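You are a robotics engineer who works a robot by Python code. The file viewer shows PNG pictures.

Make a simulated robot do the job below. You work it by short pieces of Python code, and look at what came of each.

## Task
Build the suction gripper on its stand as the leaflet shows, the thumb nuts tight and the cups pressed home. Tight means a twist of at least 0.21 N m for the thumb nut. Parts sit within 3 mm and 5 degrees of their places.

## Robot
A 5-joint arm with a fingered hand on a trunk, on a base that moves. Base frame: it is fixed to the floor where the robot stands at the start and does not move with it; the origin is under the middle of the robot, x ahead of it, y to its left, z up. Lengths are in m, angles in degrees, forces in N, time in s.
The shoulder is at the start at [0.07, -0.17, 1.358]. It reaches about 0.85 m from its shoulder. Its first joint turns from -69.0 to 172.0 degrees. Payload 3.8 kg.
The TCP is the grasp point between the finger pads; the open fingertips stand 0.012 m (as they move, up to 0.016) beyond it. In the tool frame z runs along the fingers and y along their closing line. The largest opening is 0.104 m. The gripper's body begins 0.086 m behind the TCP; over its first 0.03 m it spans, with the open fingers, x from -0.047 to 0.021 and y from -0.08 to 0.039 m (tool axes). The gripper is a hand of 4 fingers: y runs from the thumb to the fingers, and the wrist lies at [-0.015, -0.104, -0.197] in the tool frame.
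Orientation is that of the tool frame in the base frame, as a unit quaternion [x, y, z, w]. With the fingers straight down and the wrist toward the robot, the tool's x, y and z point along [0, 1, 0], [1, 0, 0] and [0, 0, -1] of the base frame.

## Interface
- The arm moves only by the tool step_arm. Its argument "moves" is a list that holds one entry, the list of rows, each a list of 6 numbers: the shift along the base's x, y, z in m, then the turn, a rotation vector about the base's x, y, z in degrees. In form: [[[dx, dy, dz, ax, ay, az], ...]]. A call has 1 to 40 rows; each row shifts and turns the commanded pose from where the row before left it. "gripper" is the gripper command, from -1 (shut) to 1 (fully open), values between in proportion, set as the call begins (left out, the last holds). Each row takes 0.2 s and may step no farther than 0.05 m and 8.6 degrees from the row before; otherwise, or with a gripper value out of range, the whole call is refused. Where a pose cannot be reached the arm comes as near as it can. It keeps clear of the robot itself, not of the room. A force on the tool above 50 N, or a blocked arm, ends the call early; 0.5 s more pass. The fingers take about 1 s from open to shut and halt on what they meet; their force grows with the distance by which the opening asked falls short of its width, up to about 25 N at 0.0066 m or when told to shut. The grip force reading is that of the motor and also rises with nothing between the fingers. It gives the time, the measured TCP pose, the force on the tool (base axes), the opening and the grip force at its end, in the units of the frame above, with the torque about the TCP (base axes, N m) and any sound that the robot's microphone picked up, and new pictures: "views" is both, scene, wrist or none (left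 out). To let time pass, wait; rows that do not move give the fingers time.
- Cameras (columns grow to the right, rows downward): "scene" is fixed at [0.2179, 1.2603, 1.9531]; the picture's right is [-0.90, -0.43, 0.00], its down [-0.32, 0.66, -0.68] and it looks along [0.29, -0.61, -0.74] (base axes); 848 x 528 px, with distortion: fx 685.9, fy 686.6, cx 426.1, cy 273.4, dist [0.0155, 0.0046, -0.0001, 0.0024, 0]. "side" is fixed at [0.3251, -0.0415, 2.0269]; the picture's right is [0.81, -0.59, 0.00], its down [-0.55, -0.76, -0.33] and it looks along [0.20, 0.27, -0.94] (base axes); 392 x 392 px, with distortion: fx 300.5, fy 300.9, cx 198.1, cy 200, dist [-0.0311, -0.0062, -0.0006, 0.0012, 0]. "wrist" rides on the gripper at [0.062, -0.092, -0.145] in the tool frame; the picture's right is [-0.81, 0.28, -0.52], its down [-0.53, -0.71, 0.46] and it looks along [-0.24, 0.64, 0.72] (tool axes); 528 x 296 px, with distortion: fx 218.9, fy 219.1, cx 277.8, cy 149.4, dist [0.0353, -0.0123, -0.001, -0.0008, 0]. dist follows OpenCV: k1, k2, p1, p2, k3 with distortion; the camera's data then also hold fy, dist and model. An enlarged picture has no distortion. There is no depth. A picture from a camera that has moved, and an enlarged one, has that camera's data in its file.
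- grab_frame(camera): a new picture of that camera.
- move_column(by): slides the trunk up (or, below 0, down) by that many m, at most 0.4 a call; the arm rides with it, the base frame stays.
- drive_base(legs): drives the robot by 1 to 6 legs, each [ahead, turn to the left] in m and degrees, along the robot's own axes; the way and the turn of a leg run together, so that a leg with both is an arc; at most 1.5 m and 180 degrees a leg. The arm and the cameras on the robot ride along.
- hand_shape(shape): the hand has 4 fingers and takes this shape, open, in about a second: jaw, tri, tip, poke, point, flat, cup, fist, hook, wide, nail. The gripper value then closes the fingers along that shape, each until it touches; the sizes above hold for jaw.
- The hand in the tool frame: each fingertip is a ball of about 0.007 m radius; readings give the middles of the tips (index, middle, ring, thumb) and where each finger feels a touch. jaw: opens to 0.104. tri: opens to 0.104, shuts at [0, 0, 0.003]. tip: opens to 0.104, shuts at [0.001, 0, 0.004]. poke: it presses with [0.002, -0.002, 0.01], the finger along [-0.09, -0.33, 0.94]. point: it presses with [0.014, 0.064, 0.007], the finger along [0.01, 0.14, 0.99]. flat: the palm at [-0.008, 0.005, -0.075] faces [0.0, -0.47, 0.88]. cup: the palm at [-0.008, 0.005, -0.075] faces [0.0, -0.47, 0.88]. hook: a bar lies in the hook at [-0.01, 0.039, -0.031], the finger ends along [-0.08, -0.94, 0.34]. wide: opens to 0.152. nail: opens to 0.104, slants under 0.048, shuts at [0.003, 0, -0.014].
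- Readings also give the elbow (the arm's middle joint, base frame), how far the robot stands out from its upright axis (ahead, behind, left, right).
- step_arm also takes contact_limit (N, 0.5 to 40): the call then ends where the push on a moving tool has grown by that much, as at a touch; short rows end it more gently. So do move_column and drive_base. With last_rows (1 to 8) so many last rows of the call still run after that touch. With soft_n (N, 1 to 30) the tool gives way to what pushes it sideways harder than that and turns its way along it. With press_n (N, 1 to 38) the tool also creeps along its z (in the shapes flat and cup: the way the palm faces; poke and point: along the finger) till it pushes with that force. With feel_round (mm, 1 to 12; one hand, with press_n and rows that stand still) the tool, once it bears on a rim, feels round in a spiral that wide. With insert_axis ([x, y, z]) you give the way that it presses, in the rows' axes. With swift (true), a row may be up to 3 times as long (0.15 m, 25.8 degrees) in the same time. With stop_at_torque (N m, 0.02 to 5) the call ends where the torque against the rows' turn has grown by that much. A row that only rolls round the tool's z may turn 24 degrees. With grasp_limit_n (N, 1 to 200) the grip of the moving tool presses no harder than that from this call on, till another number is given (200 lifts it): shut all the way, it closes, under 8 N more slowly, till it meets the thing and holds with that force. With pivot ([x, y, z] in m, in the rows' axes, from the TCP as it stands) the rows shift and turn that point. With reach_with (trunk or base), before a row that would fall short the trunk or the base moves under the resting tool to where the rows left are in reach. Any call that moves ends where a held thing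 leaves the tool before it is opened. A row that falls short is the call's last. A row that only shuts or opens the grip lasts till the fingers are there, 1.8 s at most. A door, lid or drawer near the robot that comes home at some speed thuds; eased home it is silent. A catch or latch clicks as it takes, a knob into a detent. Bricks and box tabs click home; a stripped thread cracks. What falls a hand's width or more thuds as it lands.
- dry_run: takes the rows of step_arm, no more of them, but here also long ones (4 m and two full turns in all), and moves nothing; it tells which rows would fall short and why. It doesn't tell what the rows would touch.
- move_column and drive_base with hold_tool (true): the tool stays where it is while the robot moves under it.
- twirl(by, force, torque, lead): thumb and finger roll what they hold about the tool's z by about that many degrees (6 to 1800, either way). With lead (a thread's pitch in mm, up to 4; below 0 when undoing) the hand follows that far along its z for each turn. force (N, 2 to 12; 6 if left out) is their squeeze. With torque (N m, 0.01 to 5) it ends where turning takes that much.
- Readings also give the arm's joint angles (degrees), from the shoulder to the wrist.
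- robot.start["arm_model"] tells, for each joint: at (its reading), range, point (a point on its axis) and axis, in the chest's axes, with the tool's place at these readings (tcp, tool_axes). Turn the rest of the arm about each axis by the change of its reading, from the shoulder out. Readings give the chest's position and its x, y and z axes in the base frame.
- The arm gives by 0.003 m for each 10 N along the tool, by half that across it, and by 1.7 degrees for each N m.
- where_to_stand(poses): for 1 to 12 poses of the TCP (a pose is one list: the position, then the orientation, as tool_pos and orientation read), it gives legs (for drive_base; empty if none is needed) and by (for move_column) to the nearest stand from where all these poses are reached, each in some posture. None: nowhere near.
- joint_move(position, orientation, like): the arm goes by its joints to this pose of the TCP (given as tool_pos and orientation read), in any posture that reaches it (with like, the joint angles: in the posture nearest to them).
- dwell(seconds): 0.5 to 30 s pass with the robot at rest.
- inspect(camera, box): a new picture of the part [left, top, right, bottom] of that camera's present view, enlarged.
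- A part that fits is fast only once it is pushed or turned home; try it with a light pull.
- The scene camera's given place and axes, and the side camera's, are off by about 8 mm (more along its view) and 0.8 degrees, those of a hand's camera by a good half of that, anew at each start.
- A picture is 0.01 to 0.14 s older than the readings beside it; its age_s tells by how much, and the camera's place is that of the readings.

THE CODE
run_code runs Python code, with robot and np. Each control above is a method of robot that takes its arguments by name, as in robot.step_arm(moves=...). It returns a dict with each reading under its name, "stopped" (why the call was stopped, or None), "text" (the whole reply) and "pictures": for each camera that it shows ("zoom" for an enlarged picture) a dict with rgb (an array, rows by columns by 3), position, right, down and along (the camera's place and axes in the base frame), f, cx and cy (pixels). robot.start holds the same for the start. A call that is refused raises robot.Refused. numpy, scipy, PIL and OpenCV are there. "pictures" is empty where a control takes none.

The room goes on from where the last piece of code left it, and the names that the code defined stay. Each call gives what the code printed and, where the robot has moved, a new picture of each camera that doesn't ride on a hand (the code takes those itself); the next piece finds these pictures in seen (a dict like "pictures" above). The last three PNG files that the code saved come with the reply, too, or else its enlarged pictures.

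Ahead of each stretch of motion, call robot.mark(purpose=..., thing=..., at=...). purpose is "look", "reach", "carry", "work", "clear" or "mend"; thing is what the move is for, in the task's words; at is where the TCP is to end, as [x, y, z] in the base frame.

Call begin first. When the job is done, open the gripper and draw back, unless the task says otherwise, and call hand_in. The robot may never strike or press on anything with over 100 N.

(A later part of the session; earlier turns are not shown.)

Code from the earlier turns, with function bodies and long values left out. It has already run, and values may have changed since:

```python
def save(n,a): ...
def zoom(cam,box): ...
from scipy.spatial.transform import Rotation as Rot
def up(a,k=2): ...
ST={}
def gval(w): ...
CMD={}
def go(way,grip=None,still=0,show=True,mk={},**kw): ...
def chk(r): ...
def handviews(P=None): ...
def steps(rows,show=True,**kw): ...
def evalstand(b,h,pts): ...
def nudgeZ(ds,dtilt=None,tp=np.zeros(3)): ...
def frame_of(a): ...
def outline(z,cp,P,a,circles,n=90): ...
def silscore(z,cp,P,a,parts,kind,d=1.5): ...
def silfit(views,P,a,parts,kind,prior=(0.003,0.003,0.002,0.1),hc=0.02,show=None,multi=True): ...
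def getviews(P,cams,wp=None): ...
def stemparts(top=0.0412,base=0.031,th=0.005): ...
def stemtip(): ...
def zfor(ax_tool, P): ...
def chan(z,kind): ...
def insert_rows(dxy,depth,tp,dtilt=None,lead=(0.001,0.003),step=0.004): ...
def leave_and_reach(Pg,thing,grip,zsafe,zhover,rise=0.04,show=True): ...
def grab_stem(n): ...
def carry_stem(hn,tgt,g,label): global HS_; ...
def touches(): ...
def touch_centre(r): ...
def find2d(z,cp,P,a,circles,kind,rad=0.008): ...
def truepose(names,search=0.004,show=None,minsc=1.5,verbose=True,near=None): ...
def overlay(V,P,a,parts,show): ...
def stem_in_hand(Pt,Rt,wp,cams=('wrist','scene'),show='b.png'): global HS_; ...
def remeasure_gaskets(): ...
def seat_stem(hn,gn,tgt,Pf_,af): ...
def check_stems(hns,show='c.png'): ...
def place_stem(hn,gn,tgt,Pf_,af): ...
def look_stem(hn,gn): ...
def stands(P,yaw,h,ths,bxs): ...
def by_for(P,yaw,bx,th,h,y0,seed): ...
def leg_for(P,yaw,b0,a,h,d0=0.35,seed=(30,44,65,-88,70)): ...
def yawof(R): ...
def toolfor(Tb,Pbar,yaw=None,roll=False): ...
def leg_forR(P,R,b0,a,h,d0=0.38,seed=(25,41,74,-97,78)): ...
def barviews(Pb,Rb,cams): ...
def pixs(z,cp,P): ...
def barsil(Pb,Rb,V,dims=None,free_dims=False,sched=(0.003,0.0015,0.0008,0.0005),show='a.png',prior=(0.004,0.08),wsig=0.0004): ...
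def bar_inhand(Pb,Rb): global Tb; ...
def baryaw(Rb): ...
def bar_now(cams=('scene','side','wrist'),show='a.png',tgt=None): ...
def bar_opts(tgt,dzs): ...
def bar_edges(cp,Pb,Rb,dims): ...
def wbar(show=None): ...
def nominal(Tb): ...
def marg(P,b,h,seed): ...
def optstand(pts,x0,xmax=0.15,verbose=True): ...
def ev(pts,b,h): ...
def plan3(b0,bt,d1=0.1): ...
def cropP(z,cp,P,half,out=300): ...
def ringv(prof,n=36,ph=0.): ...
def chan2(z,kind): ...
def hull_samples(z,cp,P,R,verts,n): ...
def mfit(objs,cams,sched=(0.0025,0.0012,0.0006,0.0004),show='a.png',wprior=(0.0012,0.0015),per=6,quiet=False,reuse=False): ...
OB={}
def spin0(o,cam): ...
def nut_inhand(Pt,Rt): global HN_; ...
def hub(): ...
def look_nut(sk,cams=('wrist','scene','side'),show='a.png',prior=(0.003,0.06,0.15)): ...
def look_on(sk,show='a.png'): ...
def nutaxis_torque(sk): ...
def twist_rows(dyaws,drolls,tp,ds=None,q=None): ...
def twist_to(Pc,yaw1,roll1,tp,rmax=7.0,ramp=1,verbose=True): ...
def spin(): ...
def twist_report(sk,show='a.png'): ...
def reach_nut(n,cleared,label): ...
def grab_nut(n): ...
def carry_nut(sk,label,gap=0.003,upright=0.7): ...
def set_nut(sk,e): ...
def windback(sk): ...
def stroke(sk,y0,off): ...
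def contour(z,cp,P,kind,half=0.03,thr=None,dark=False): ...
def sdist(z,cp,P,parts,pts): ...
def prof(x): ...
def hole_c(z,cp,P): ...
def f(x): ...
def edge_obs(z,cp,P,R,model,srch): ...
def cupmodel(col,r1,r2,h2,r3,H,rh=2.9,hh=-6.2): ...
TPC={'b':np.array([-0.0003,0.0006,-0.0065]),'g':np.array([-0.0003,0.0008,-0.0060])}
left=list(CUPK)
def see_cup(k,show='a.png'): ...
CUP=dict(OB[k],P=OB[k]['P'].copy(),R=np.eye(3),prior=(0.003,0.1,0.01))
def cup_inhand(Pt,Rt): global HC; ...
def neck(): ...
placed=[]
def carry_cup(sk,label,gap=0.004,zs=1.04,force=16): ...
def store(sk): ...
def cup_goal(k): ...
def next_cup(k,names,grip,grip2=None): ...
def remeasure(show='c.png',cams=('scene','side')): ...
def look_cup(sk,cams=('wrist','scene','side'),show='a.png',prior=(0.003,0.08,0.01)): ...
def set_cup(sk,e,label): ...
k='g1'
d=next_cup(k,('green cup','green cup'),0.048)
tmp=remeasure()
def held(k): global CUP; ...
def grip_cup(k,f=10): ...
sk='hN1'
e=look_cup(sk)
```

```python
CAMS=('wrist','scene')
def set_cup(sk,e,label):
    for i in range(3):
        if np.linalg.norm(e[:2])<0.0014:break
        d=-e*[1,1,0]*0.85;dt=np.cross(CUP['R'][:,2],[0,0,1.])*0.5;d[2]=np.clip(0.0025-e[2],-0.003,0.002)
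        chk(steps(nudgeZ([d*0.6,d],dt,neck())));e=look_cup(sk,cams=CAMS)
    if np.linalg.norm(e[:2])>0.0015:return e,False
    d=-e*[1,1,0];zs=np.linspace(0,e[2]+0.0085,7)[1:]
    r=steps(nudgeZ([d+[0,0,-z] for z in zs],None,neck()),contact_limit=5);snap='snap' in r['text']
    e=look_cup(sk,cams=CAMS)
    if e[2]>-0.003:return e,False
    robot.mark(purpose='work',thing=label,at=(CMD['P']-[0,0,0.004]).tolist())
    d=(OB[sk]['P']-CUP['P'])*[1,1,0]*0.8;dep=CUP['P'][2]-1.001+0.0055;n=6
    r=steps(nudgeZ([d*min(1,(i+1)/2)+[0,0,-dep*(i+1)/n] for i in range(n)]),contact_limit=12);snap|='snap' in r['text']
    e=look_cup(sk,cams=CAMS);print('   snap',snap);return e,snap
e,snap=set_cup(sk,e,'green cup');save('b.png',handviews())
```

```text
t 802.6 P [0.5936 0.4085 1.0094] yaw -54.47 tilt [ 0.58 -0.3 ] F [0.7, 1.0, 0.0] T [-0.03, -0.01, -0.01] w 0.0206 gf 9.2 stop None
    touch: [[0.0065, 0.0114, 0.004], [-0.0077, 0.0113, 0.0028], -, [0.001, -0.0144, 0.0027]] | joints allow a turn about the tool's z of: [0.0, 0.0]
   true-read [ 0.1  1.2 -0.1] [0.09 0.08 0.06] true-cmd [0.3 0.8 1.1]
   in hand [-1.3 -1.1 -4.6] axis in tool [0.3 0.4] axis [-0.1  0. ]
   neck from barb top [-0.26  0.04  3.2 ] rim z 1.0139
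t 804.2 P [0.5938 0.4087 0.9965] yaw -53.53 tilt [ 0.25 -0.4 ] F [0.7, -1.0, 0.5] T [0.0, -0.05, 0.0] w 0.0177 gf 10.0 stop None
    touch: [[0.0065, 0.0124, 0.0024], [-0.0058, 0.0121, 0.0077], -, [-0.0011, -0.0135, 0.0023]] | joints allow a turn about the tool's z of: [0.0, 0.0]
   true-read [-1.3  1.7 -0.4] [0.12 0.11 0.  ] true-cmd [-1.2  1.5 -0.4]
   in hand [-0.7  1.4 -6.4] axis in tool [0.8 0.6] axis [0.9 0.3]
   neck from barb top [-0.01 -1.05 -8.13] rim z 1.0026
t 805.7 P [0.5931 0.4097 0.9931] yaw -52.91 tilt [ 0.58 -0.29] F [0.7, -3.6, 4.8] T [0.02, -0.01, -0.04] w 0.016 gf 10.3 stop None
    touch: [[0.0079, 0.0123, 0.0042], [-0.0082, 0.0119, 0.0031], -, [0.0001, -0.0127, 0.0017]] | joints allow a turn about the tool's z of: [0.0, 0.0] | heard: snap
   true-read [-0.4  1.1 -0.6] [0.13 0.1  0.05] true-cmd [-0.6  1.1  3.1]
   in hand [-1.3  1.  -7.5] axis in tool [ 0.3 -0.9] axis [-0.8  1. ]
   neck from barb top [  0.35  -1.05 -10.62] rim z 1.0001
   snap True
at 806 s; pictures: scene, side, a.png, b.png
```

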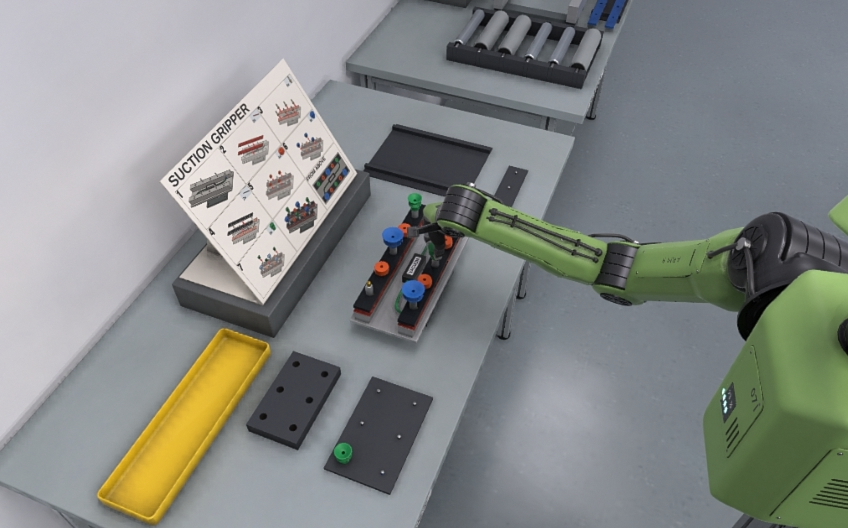

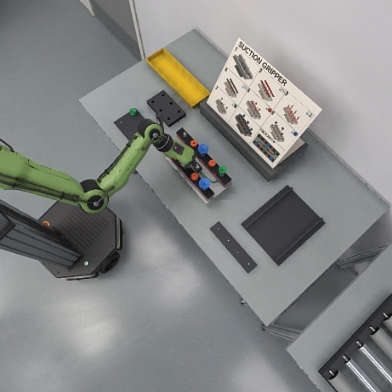

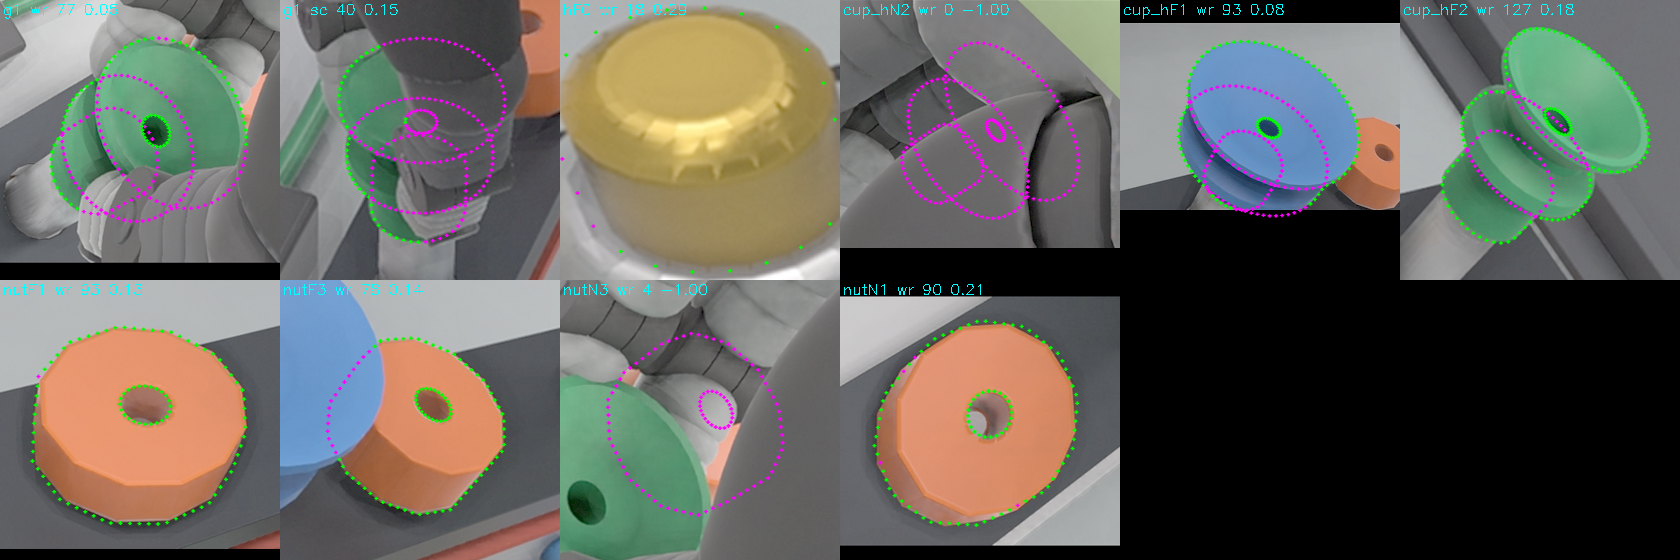

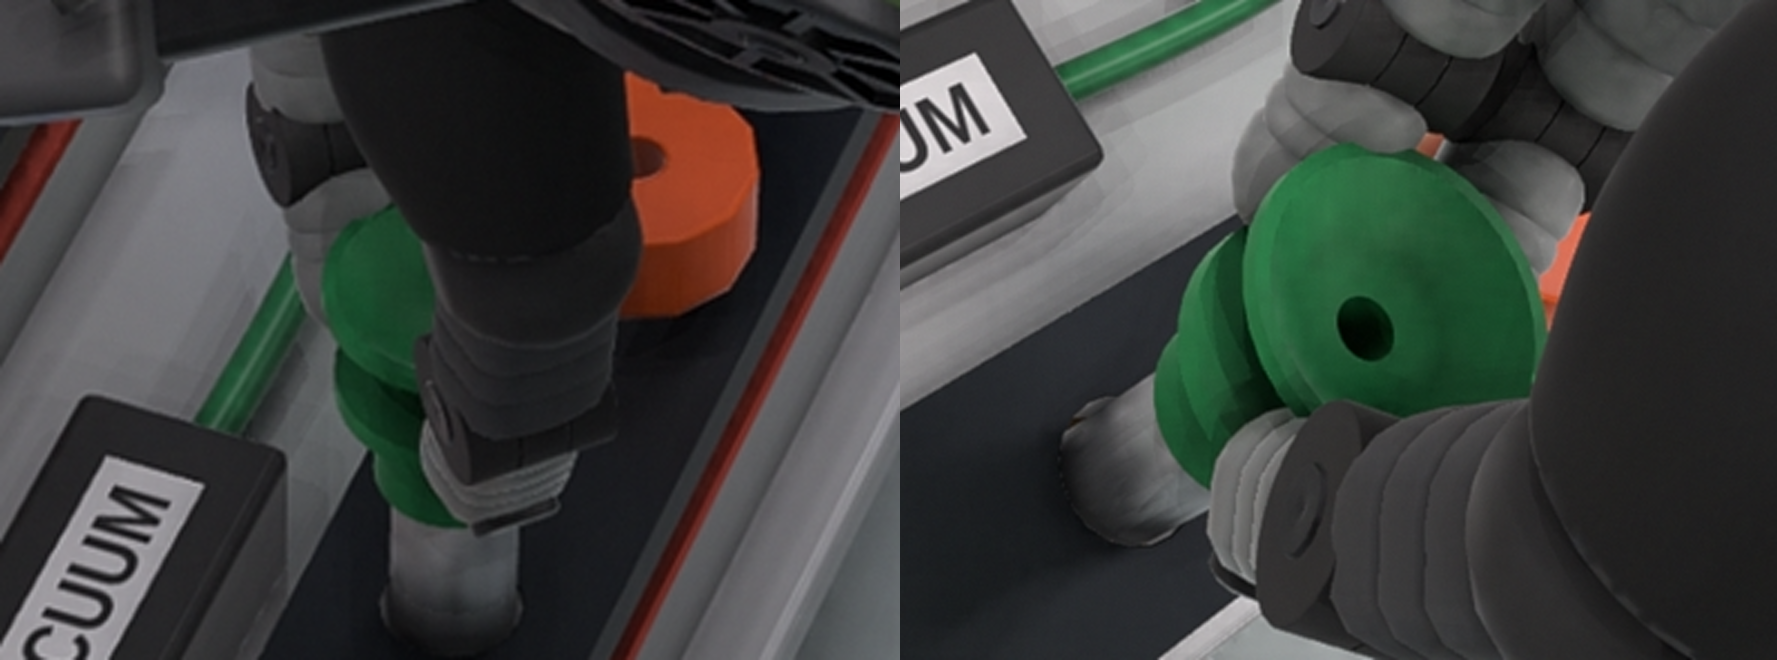

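```python
store(sk);CBc=np.array([-0.0005,0.001,0.001]);TPC['g'][1]=0.0003
k='g0';d=next_cup(k,('green cup','green cup'),0.046);save('b.png',handviews())
tmp=remeasure()
```

```text
t 808.7 P [0.5935 0.4092 0.9935] yaw -52.91 tilt [ 0.15 -0.43] F [-0.2, -0.3, -0.4] T [0.02, 0.01, -0.01] w 0.0458 gf 0.1 stop None
    mean force: [-0.19, -0.43, 0.46] | joints allow a turn about the tool's z of: [0.0, 0.0]
t 812.2 P [0.5753 0.8103 0.8804] yaw 25.99 tilt [ 0.19 -0.12] F [-0.4, 0.2, -0.6] T [-0.03, -0.04, -0.02] w 0.0458 gf 0.0 stop None
    joints allow a turn about the tool's z of: [0.0, 0.0]
    aim [0.5773 0.8104 0.88  ] yaw 25.73 err [-2.  -0.1  0.4] rows 15 margin 14
[]
   true-read [-0.4  0.   0.2] [-0.01  0.01 -0.  ] true-cmd [-2.4 -0.   0.6]
   rim in tool [ 0.7  2.5 -5.4] needed shift [1.9 1.  0.4]
hN2 cupb rim - barb [-0.3 -0.  18.7] axis [0. 1.]
hF1 cupb rim - barb [-0.  -0.  18.7] axis [-0.5  1. ]
hN0 cupb rim - barb [-0.  -0.1 18.6] axis [-1.2  1.3]
hF2 cupg rim - barb [-0.3 -0.  18.6] axis [-0.5  0.8]
hN1 cupg rim - barb [-0.2  0.1 18.7] axis [0.1 1. ]
at 812 s; pictures: scene, side, a.png, b.png, c.png
```

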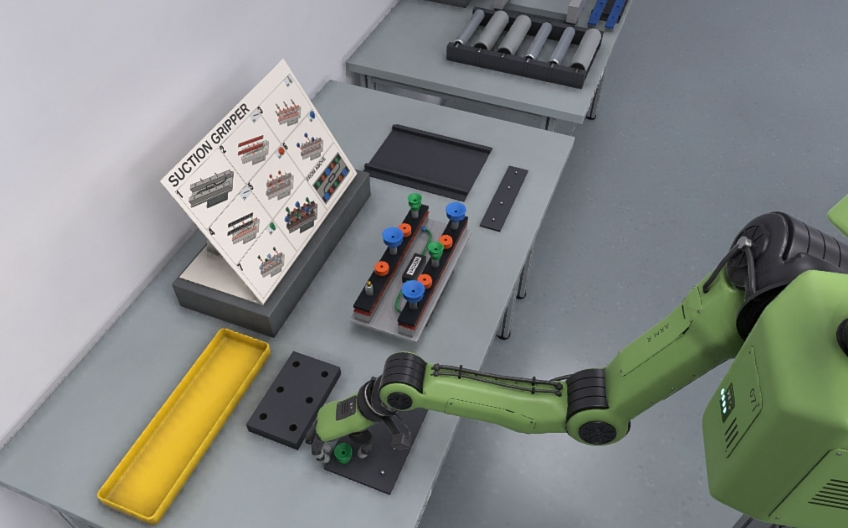

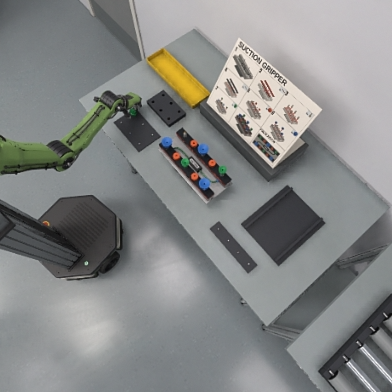

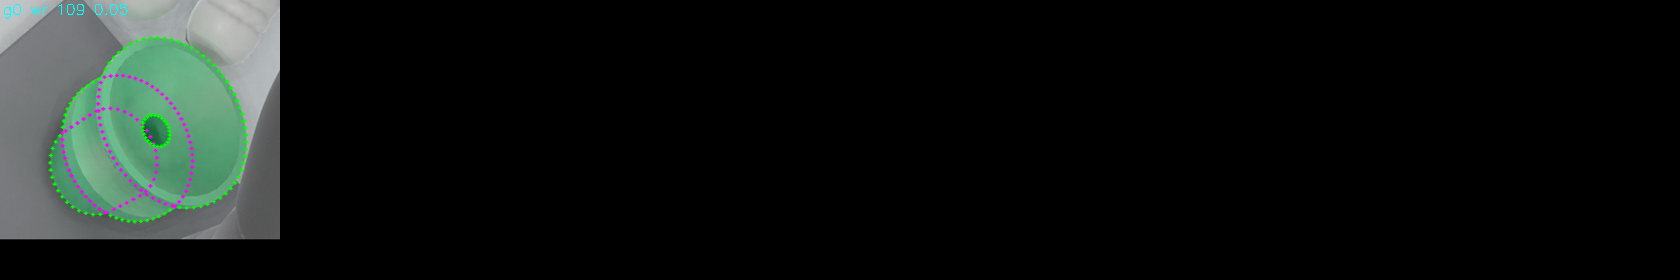

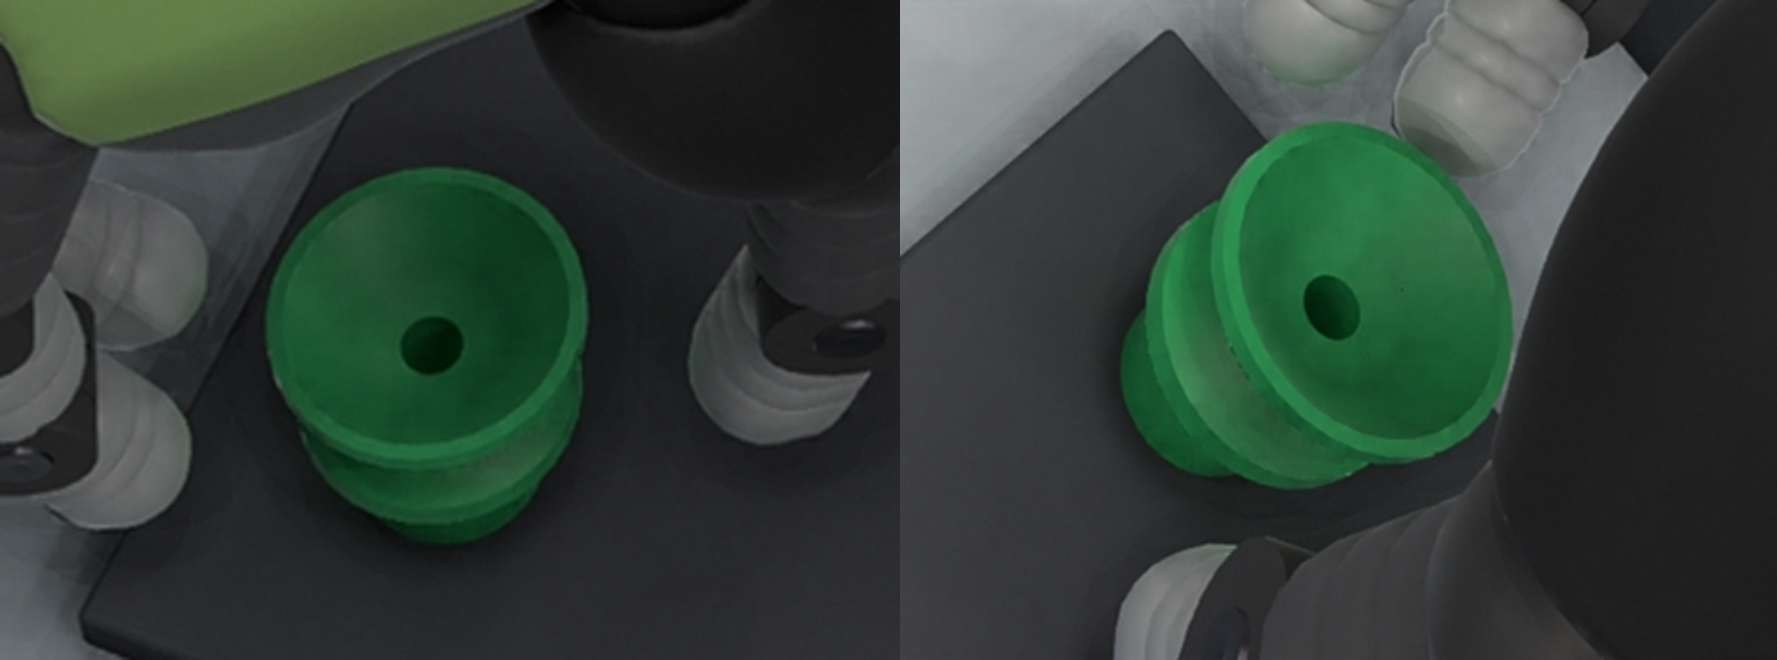

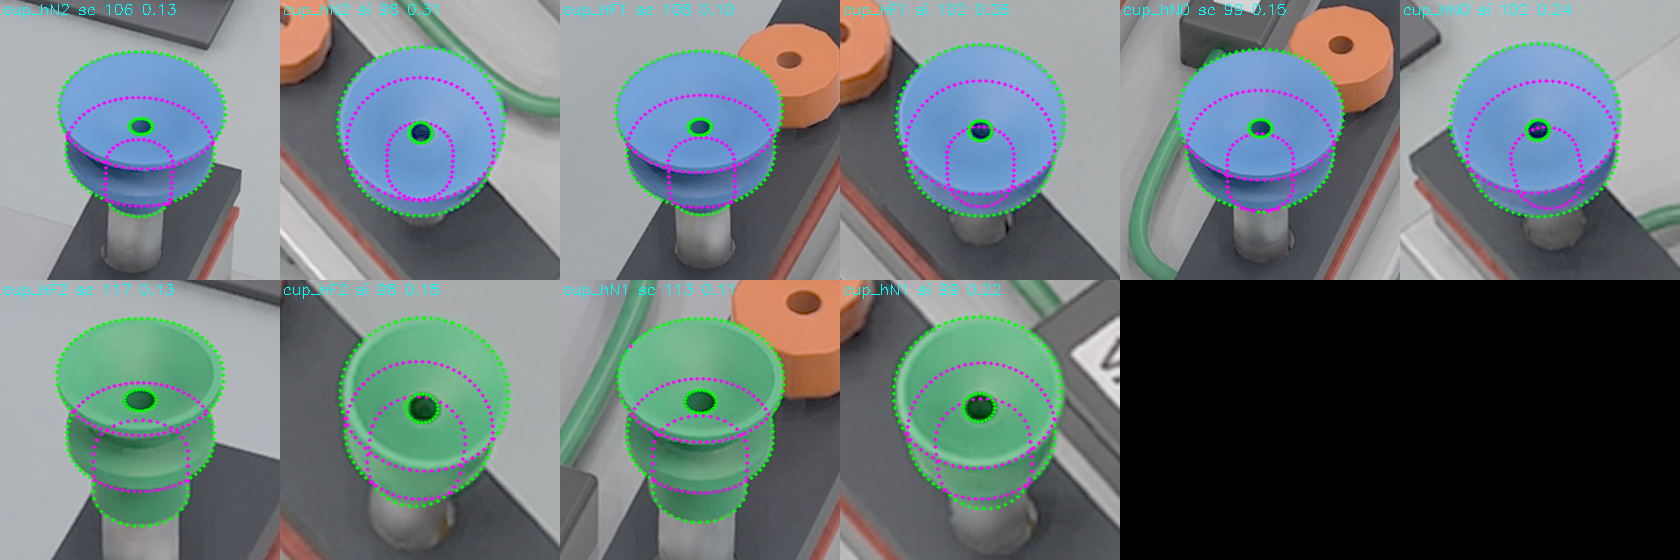

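```python
for s,t in zip(placed,tmp):OB['cup_'+s].update(P=t['P'].copy(),R=Rot.from_rotvec(Rot.from_matrix(t['R']).as_rotvec()*0.4).as_matrix())
chk(steps(nudgeZ([d*[0.8,0.8,0]])))
grip_cup(k);HC[0][0]=HC[0][0]*0.5-0.001;HC[0][1]=0.0005
CB=np.array([-0.001,0.0008,0.0012])
sk='hF0';carry_cup(sk,'green cup',force=10,gap=0.004,zs=1.038)
e=look_cup(sk);save('b.png',handviews())
```

```text
t 812.9 P [0.5794 0.8114 0.8803] yaw 25.99 tilt [ 0.19 -0.12] F [-0.5, 0.0, 0.0] T [-0.01, -0.04, -0.01] w 0.0458 gf 0.1 stop None
    joints allow a turn about the tool's z of: [0.0, 0.0]
t 814.4 P [0.5796 0.8114 0.8803] yaw 25.99 tilt [ 0.26 -0.02] F [0.7, -0.3, 0.4] T [0.01, -0.02, -0.01] w 0.022 gf 6.9 stop None
    mean force: [-0.03, -0.03, 0.15] | touch: [[0.0055, 0.0096, 0.0033], [-0.0052, 0.01, 0.0043], -, [-0.001, -0.0173, 0.0036]] | joints allow a turn about the tool's z of: [0.0, 0.0]
   true-read [-1.8  0.6  0.5] [-0.01  0.01 -0.  ] true-cmd [-1.1  0.8  0.8]
   in hand [ 0.1 -2.8 -4.9] axis in tool [-1.  -1.3] axis [-0.9 -1.5]
t 817.3 P [0.6753 0.5306 1.0083] yaw -22.02 tilt [-1.02 -0.13] F [-0.6, 0.2, 0.4] T [-0.02, 0.04, -0.02] w 0.0196 gf 6.6 stop None
    touch: [[0.0064, 0.0107, 0.0034], [-0.0075, 0.011, 0.0042], -, [-0.0005, -0.0163, 0.0028]] | joints allow a turn about the tool's z of: [0.0, 0.0]
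    aim [0.6749 0.5312 1.0087] yaw -21.84 err [ 0.4 -0.6 -0.4] rows 12 margin 16
   true-read [-1.4  1.1  1. ] [ 0.08  0.02 -0.03] true-cmd [-0.9  0.5  0.6]
   in hand [-0.9 -1.1 -5.5] axis in tool [-0.4  1.1] axis [ 1.9 -0.7]
   neck from barb top [-2.58  0.62  3.99] rim z 1.0148
at 817 s; pictures: scene, side, c.png, a.png, b.png
```

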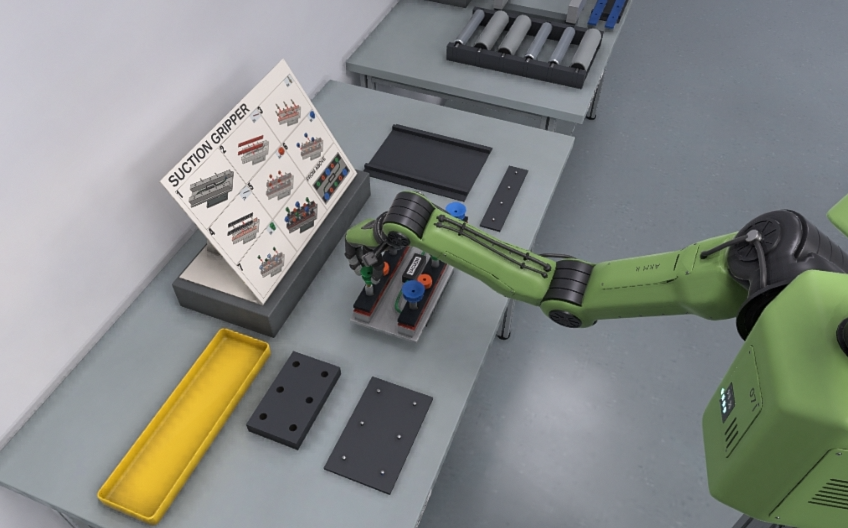

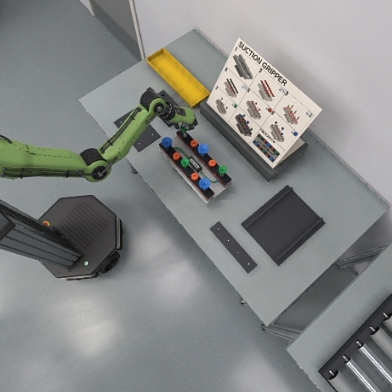

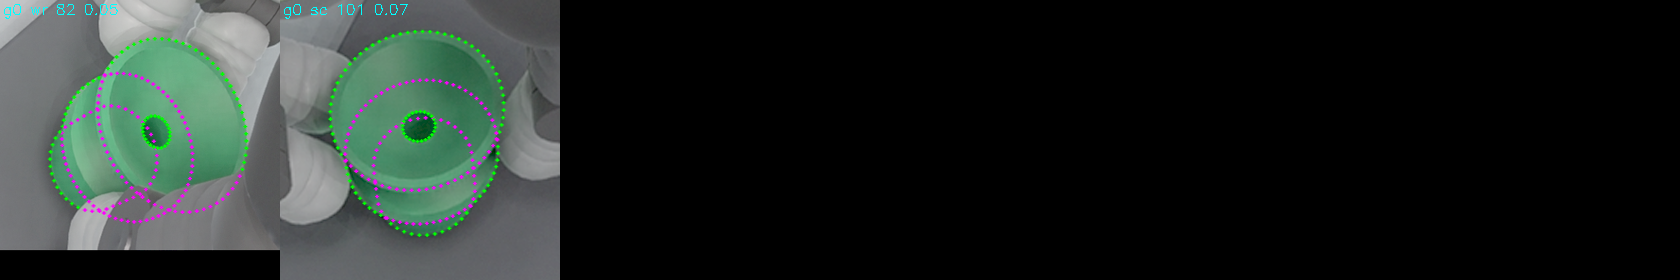

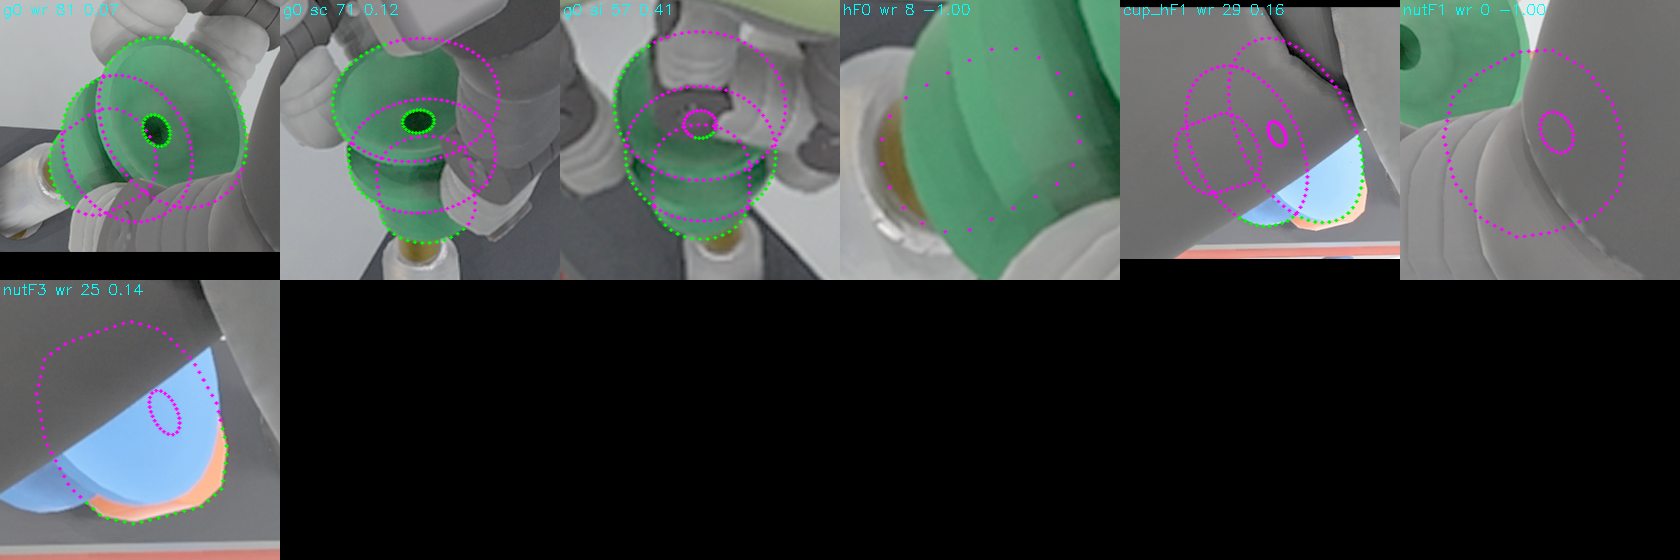

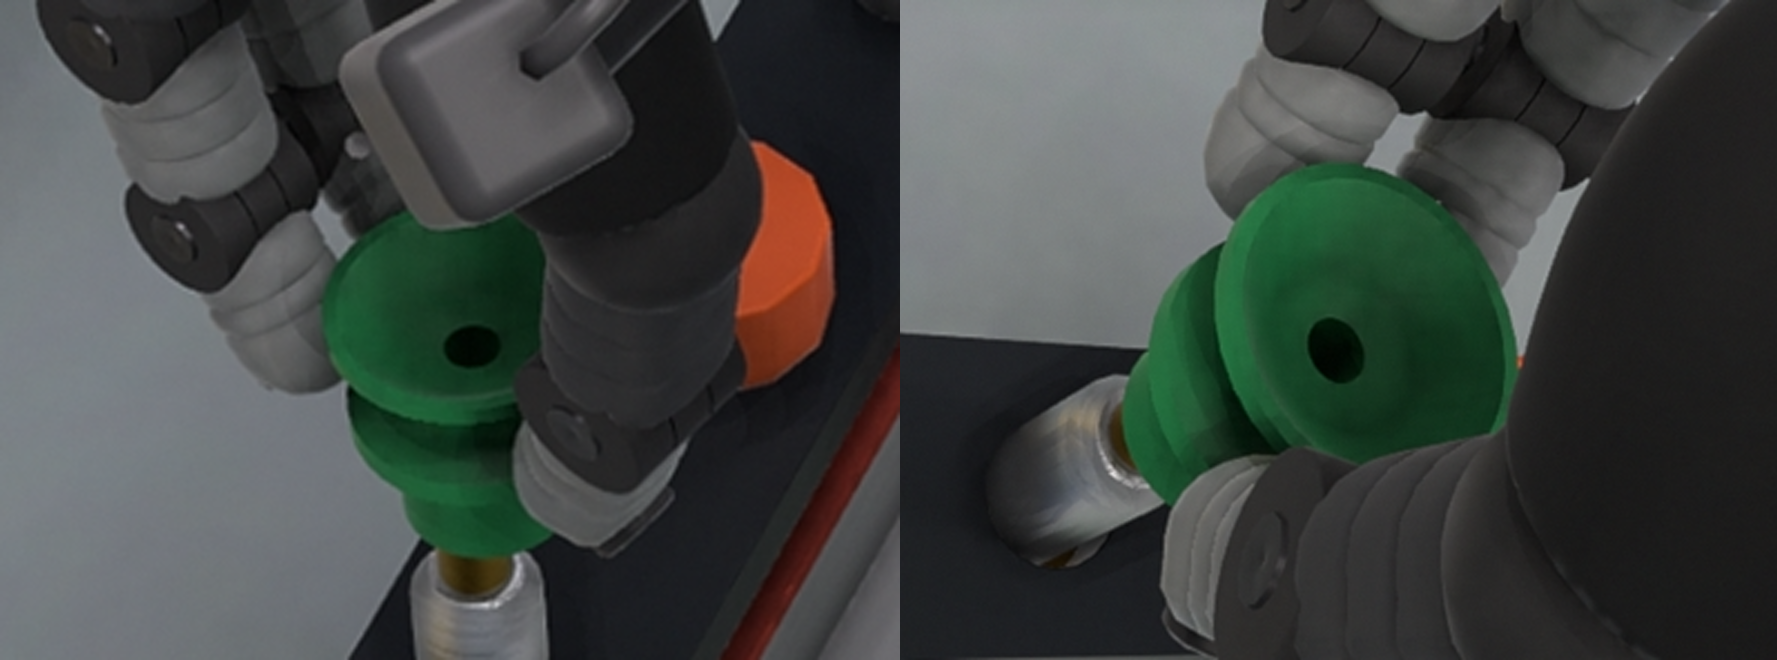

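```python
CAMS=('wrist','scene','side')
e,snap=set_cup(sk,e,'green cup');save('b.png',handviews())
```

```text
t 817.9 P [0.6764 0.5315 1.0077] yaw -21.35 tilt [-0.18 -0.54] F [-0.2, -0.8, -0.7] T [0.03, 0.02, 0.01] w 0.0196 gf 7.6 stop None
    touch: [[0.0058, 0.0109, 0.0039], [-0.0072, 0.0113, 0.0047], -, [-0.0004, -0.0165, 0.0031]] | joints allow a turn about the tool's z of: [0.0, 0.0]
   true-read [-1.3  2.7  0.7] [ 0.11  0.02 -0.06] true-cmd [-1.6  3.4  1.1]
   in hand [-3.6 -0.5 -5.4] axis in tool [-0.2  0.9] axis [ 1. -0.]
   neck from barb top [-1.42  0.07  2.99] rim z 1.0138
t 818.6 P [0.6779 0.5299 1.0084] yaw -21.19 tilt [ 0.39 -0.57] F [0.0, 0.2, 0.1] T [-0.05, -0.01, 0.03] w 0.0196 gf 6.8 stop None
    touch: [[0.0059, 0.0109, 0.0032], [-0.0071, 0.0113, 0.0031], -, [-0.0011, -0.016, 0.0029]] | joints allow a turn about the tool's z of: [0.0, 0.0]
   true-read [-1.7  0.4  1.6] [ 0.11  0.02 -0.  ] true-cmd [-1.5 -0.5  3.2]
   in hand [-0.1 -1.1 -3.8] axis in tool [-0.2  0.8] axis [0.3 0. ]
   neck from barb top [ 0.6  -0.46  2.98] rim z 1.0138
t 820.3 P [0.6771 0.5307 0.996 ] yaw -20.61 tilt [ 0.55 -0.59] F [0.6, 0.0, 1.7] T [0.04, -0.03, 0.0] w 0.0171 gf 8.3 stop None
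    touch: [[0.0074, 0.0099, 0.0036], [-0.0065, 0.0116, 0.0039], -, [-0.001, -0.015, 0.0028]] | joints allow a turn about the tool's z of: [0.0, 0.0]
   true-read [-1.4  2.1  0.3] [ 0.07 -0.01 -0.01] true-cmd [-1.4  1.5  1. ]
   in hand [-2.8 -1.  -7.3] axis in tool [-1.5 -1. ] axis [-2.  -0.5]
   neck from barb top [ 0.42 -0.1  -7.28] rim z 1.0036
t 821.8 P [0.6767 0.5318 0.9928] yaw -20.26 tilt [ 0.84 -0.81] F [-0.4, -1.0, 7.5] T [0.01, 0.0, 0.0] w 0.0171 gf 9.8 stop None
    touch: [[0.0068, 0.0092, 0.0024], [-0.0073, 0.0122, 0.0034], -, [-0.0006, -0.0143, 0.0023]] | joints allow a turn about the tool's z of: [0.0, 0.0] | heard: snap
   true-read [-1.2  1.6 -0.2] [ 0.08 -0.   -0.02] true-cmd [-2.   1.8  5.4]
   in hand [-2.7  0.2 -8.2] axis in tool [-0.4  0.2] axis [-0.8  0.3]
   neck from barb top [  0.77  -0.3  -10.02] rim z 1.0008
   snap True
at 822 s; pictures: scene, side, a.png, b.png
```

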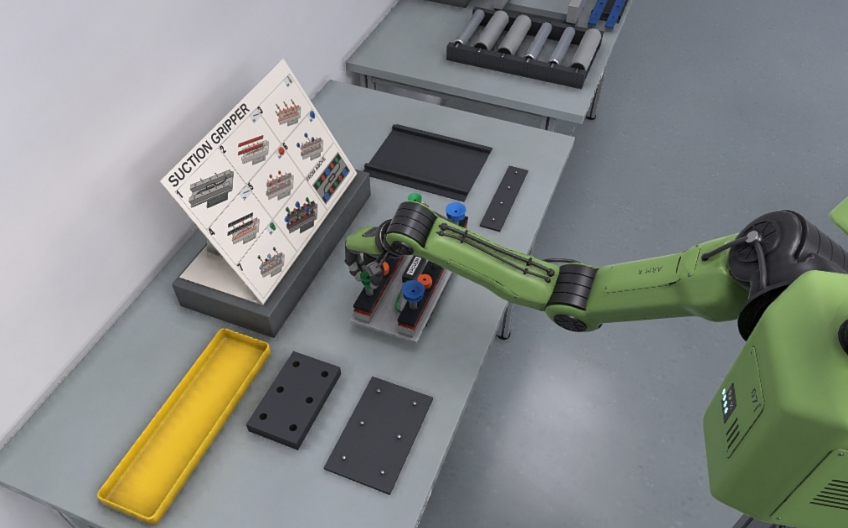

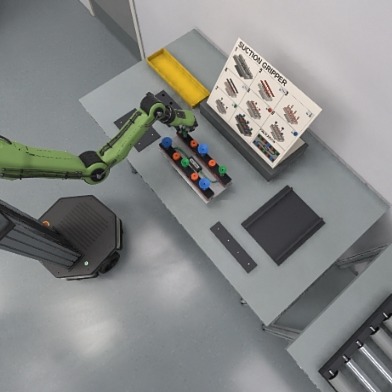

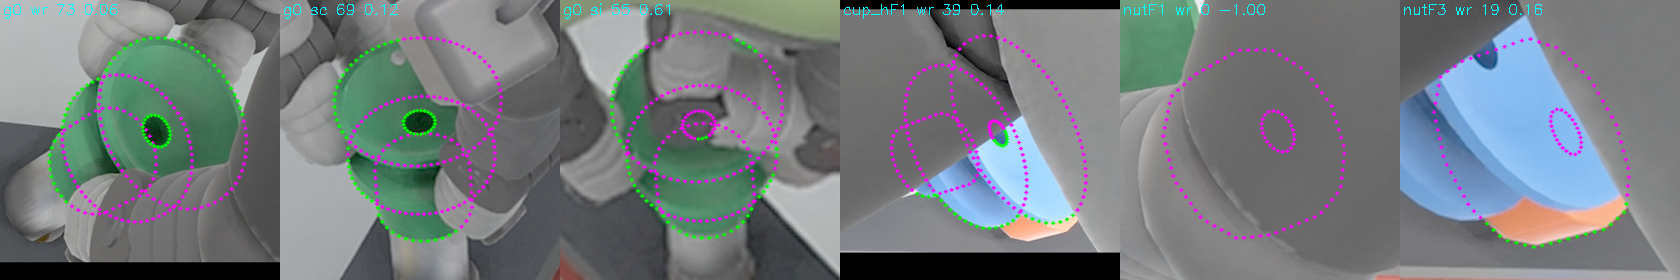

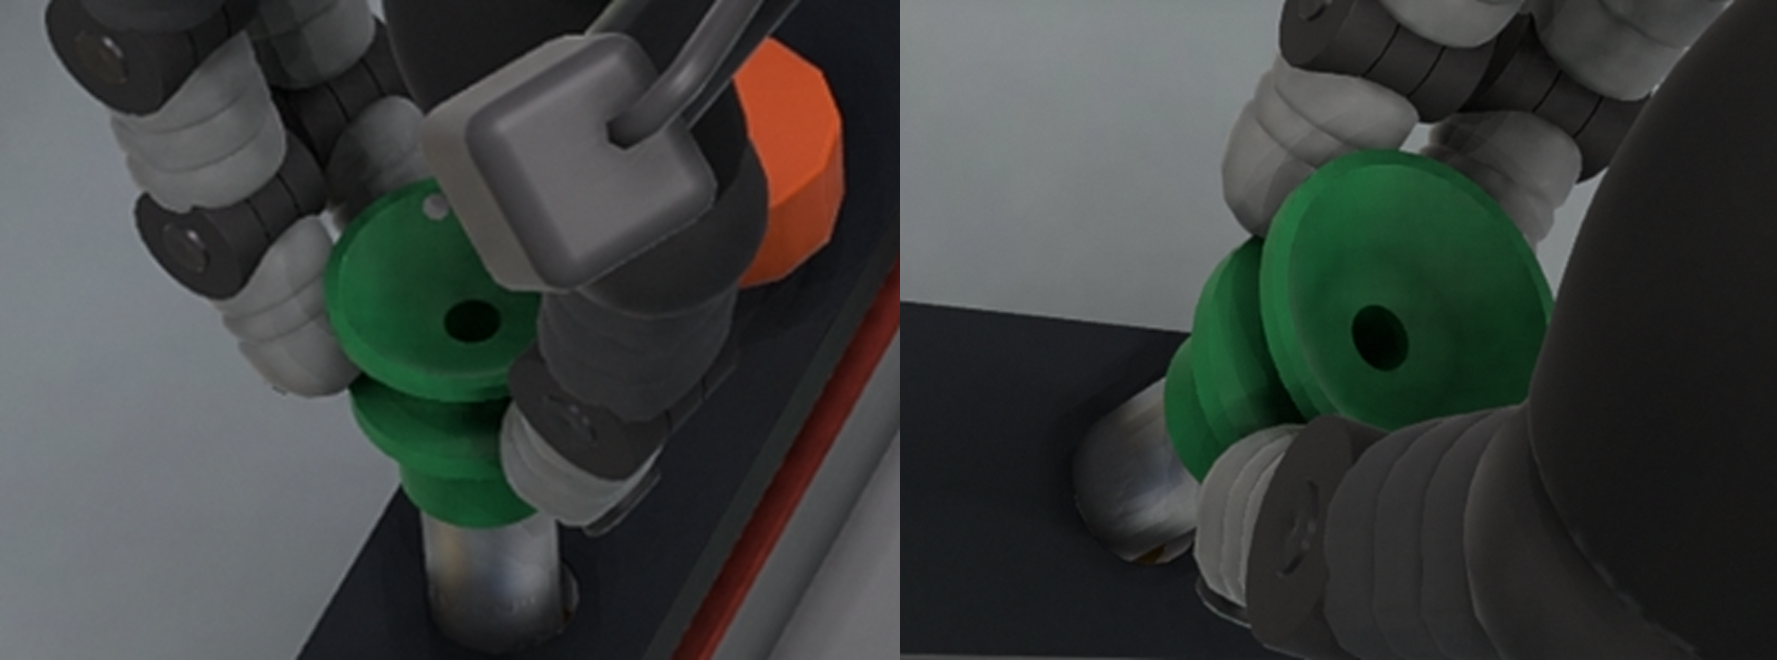

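```python
store(sk)
for P in ([0.5,0.82,1.03],[0.52,0.84,1.02],[0.53,0.80,1.04],[0.55,0.85,1.03]):print(P,ev([np.array(P)],ST['base'],ST['h']))
Pe=np.array([0.53,0.82,1.03])
robot.mark(purpose='clear',thing='green cup',at=Pe.tolist())
chk(steps([[0]*6],gripper=gval(0.055)))
P=CMD['P'];chk(go([np.r_[P[:2],1.06],np.r_[0.6,0.68,1.06],Pe],mk=dict(vmax=.045,rmax=8,blend=.03)))
tmp=remeasure(show='a.png')
nt=[dict(OB[k],P=OB[k]['P'].copy(),R=OB[k]['R'].copy(),prior=(0.002,0.04,0.3)) for k in('nutF1','nutF3','nutN1','nutN3')]
mfit(nt,('scene','side'),show='b.png')
for t in nt:print(t['name'],((t['P']-OB[t['name'][3:]]['P'])*1e3).round(1),np.degrees(t['R'][:2,2]).round(1))
save('c.png',up(zoom('scene',[310,185,510,345])['rgb'],2))
```

```text
[0.5, 0.82, 1.03] ([10], [36])
[0.52, 0.84, 1.02] ([9], [38])
[0.53, 0.8, 1.04] ([14], [30])
[0.55, 0.85, 1.03] ([10], [37])
t 824.1 P [0.6772 0.5317 0.9931] yaw -20.36 tilt [ 0.71 -0.62] F [-0.1, -0.9, -0.3] T [0.03, 0.01, -0.01] w 0.0547 gf 0.2 stop None
    mean force: [-0.14, 0.19, 0.26] | joints allow a turn about the tool's z of: [0.0, 0.0]
t 826.7 P [0.5302 0.8195 1.0304] yaw 33.69 tilt [ 0.51 -0.01] F [0.3, 0.1, -0.9] T [0.0, -0.01, 0.01] w 0.0544 gf 0.0 stop None
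    joints allow a turn about the tool's z of: [0.0, 0.0]
    aim [0.53 0.82 1.03] yaw 33.50 err [ 0.2 -0.5  0.4] rows 11 margin 12
hN2 cupb rim - barb [-0.3 -0.1 18.7] axis [-0.1  0.9]
hF1 cupb rim - barb [-0.  -0.  18.7] axis [-0.4  0.9]
hN0 cupb rim - barb [-0.  -0.1 18.6] axis [-1.5  1.3]
hF2 cupg rim - barb [-0.3 -0.  18.7] axis [-0.5  0.8]
hN1 cupg rim - barb [-0.2  0.2 18.7] axis [0.2 1. ]
hF0 cupg rim - barb [ 0.1  0.1 18.7] axis [-0.8  0.9]
nutF1 [-0.1 -0.1  8.1] [0.8 2.4]
nutF3 [-0.3  0.1  8.2] [0.6 2.3]
nutN1 [-0.3  0.2  8.1] [1.4 3.6]
nutN3 [-0.3  0.4  8.5] [1.2 2.3]
at 827 s; pictures: scene, side, a.png, b.png, c.png
```

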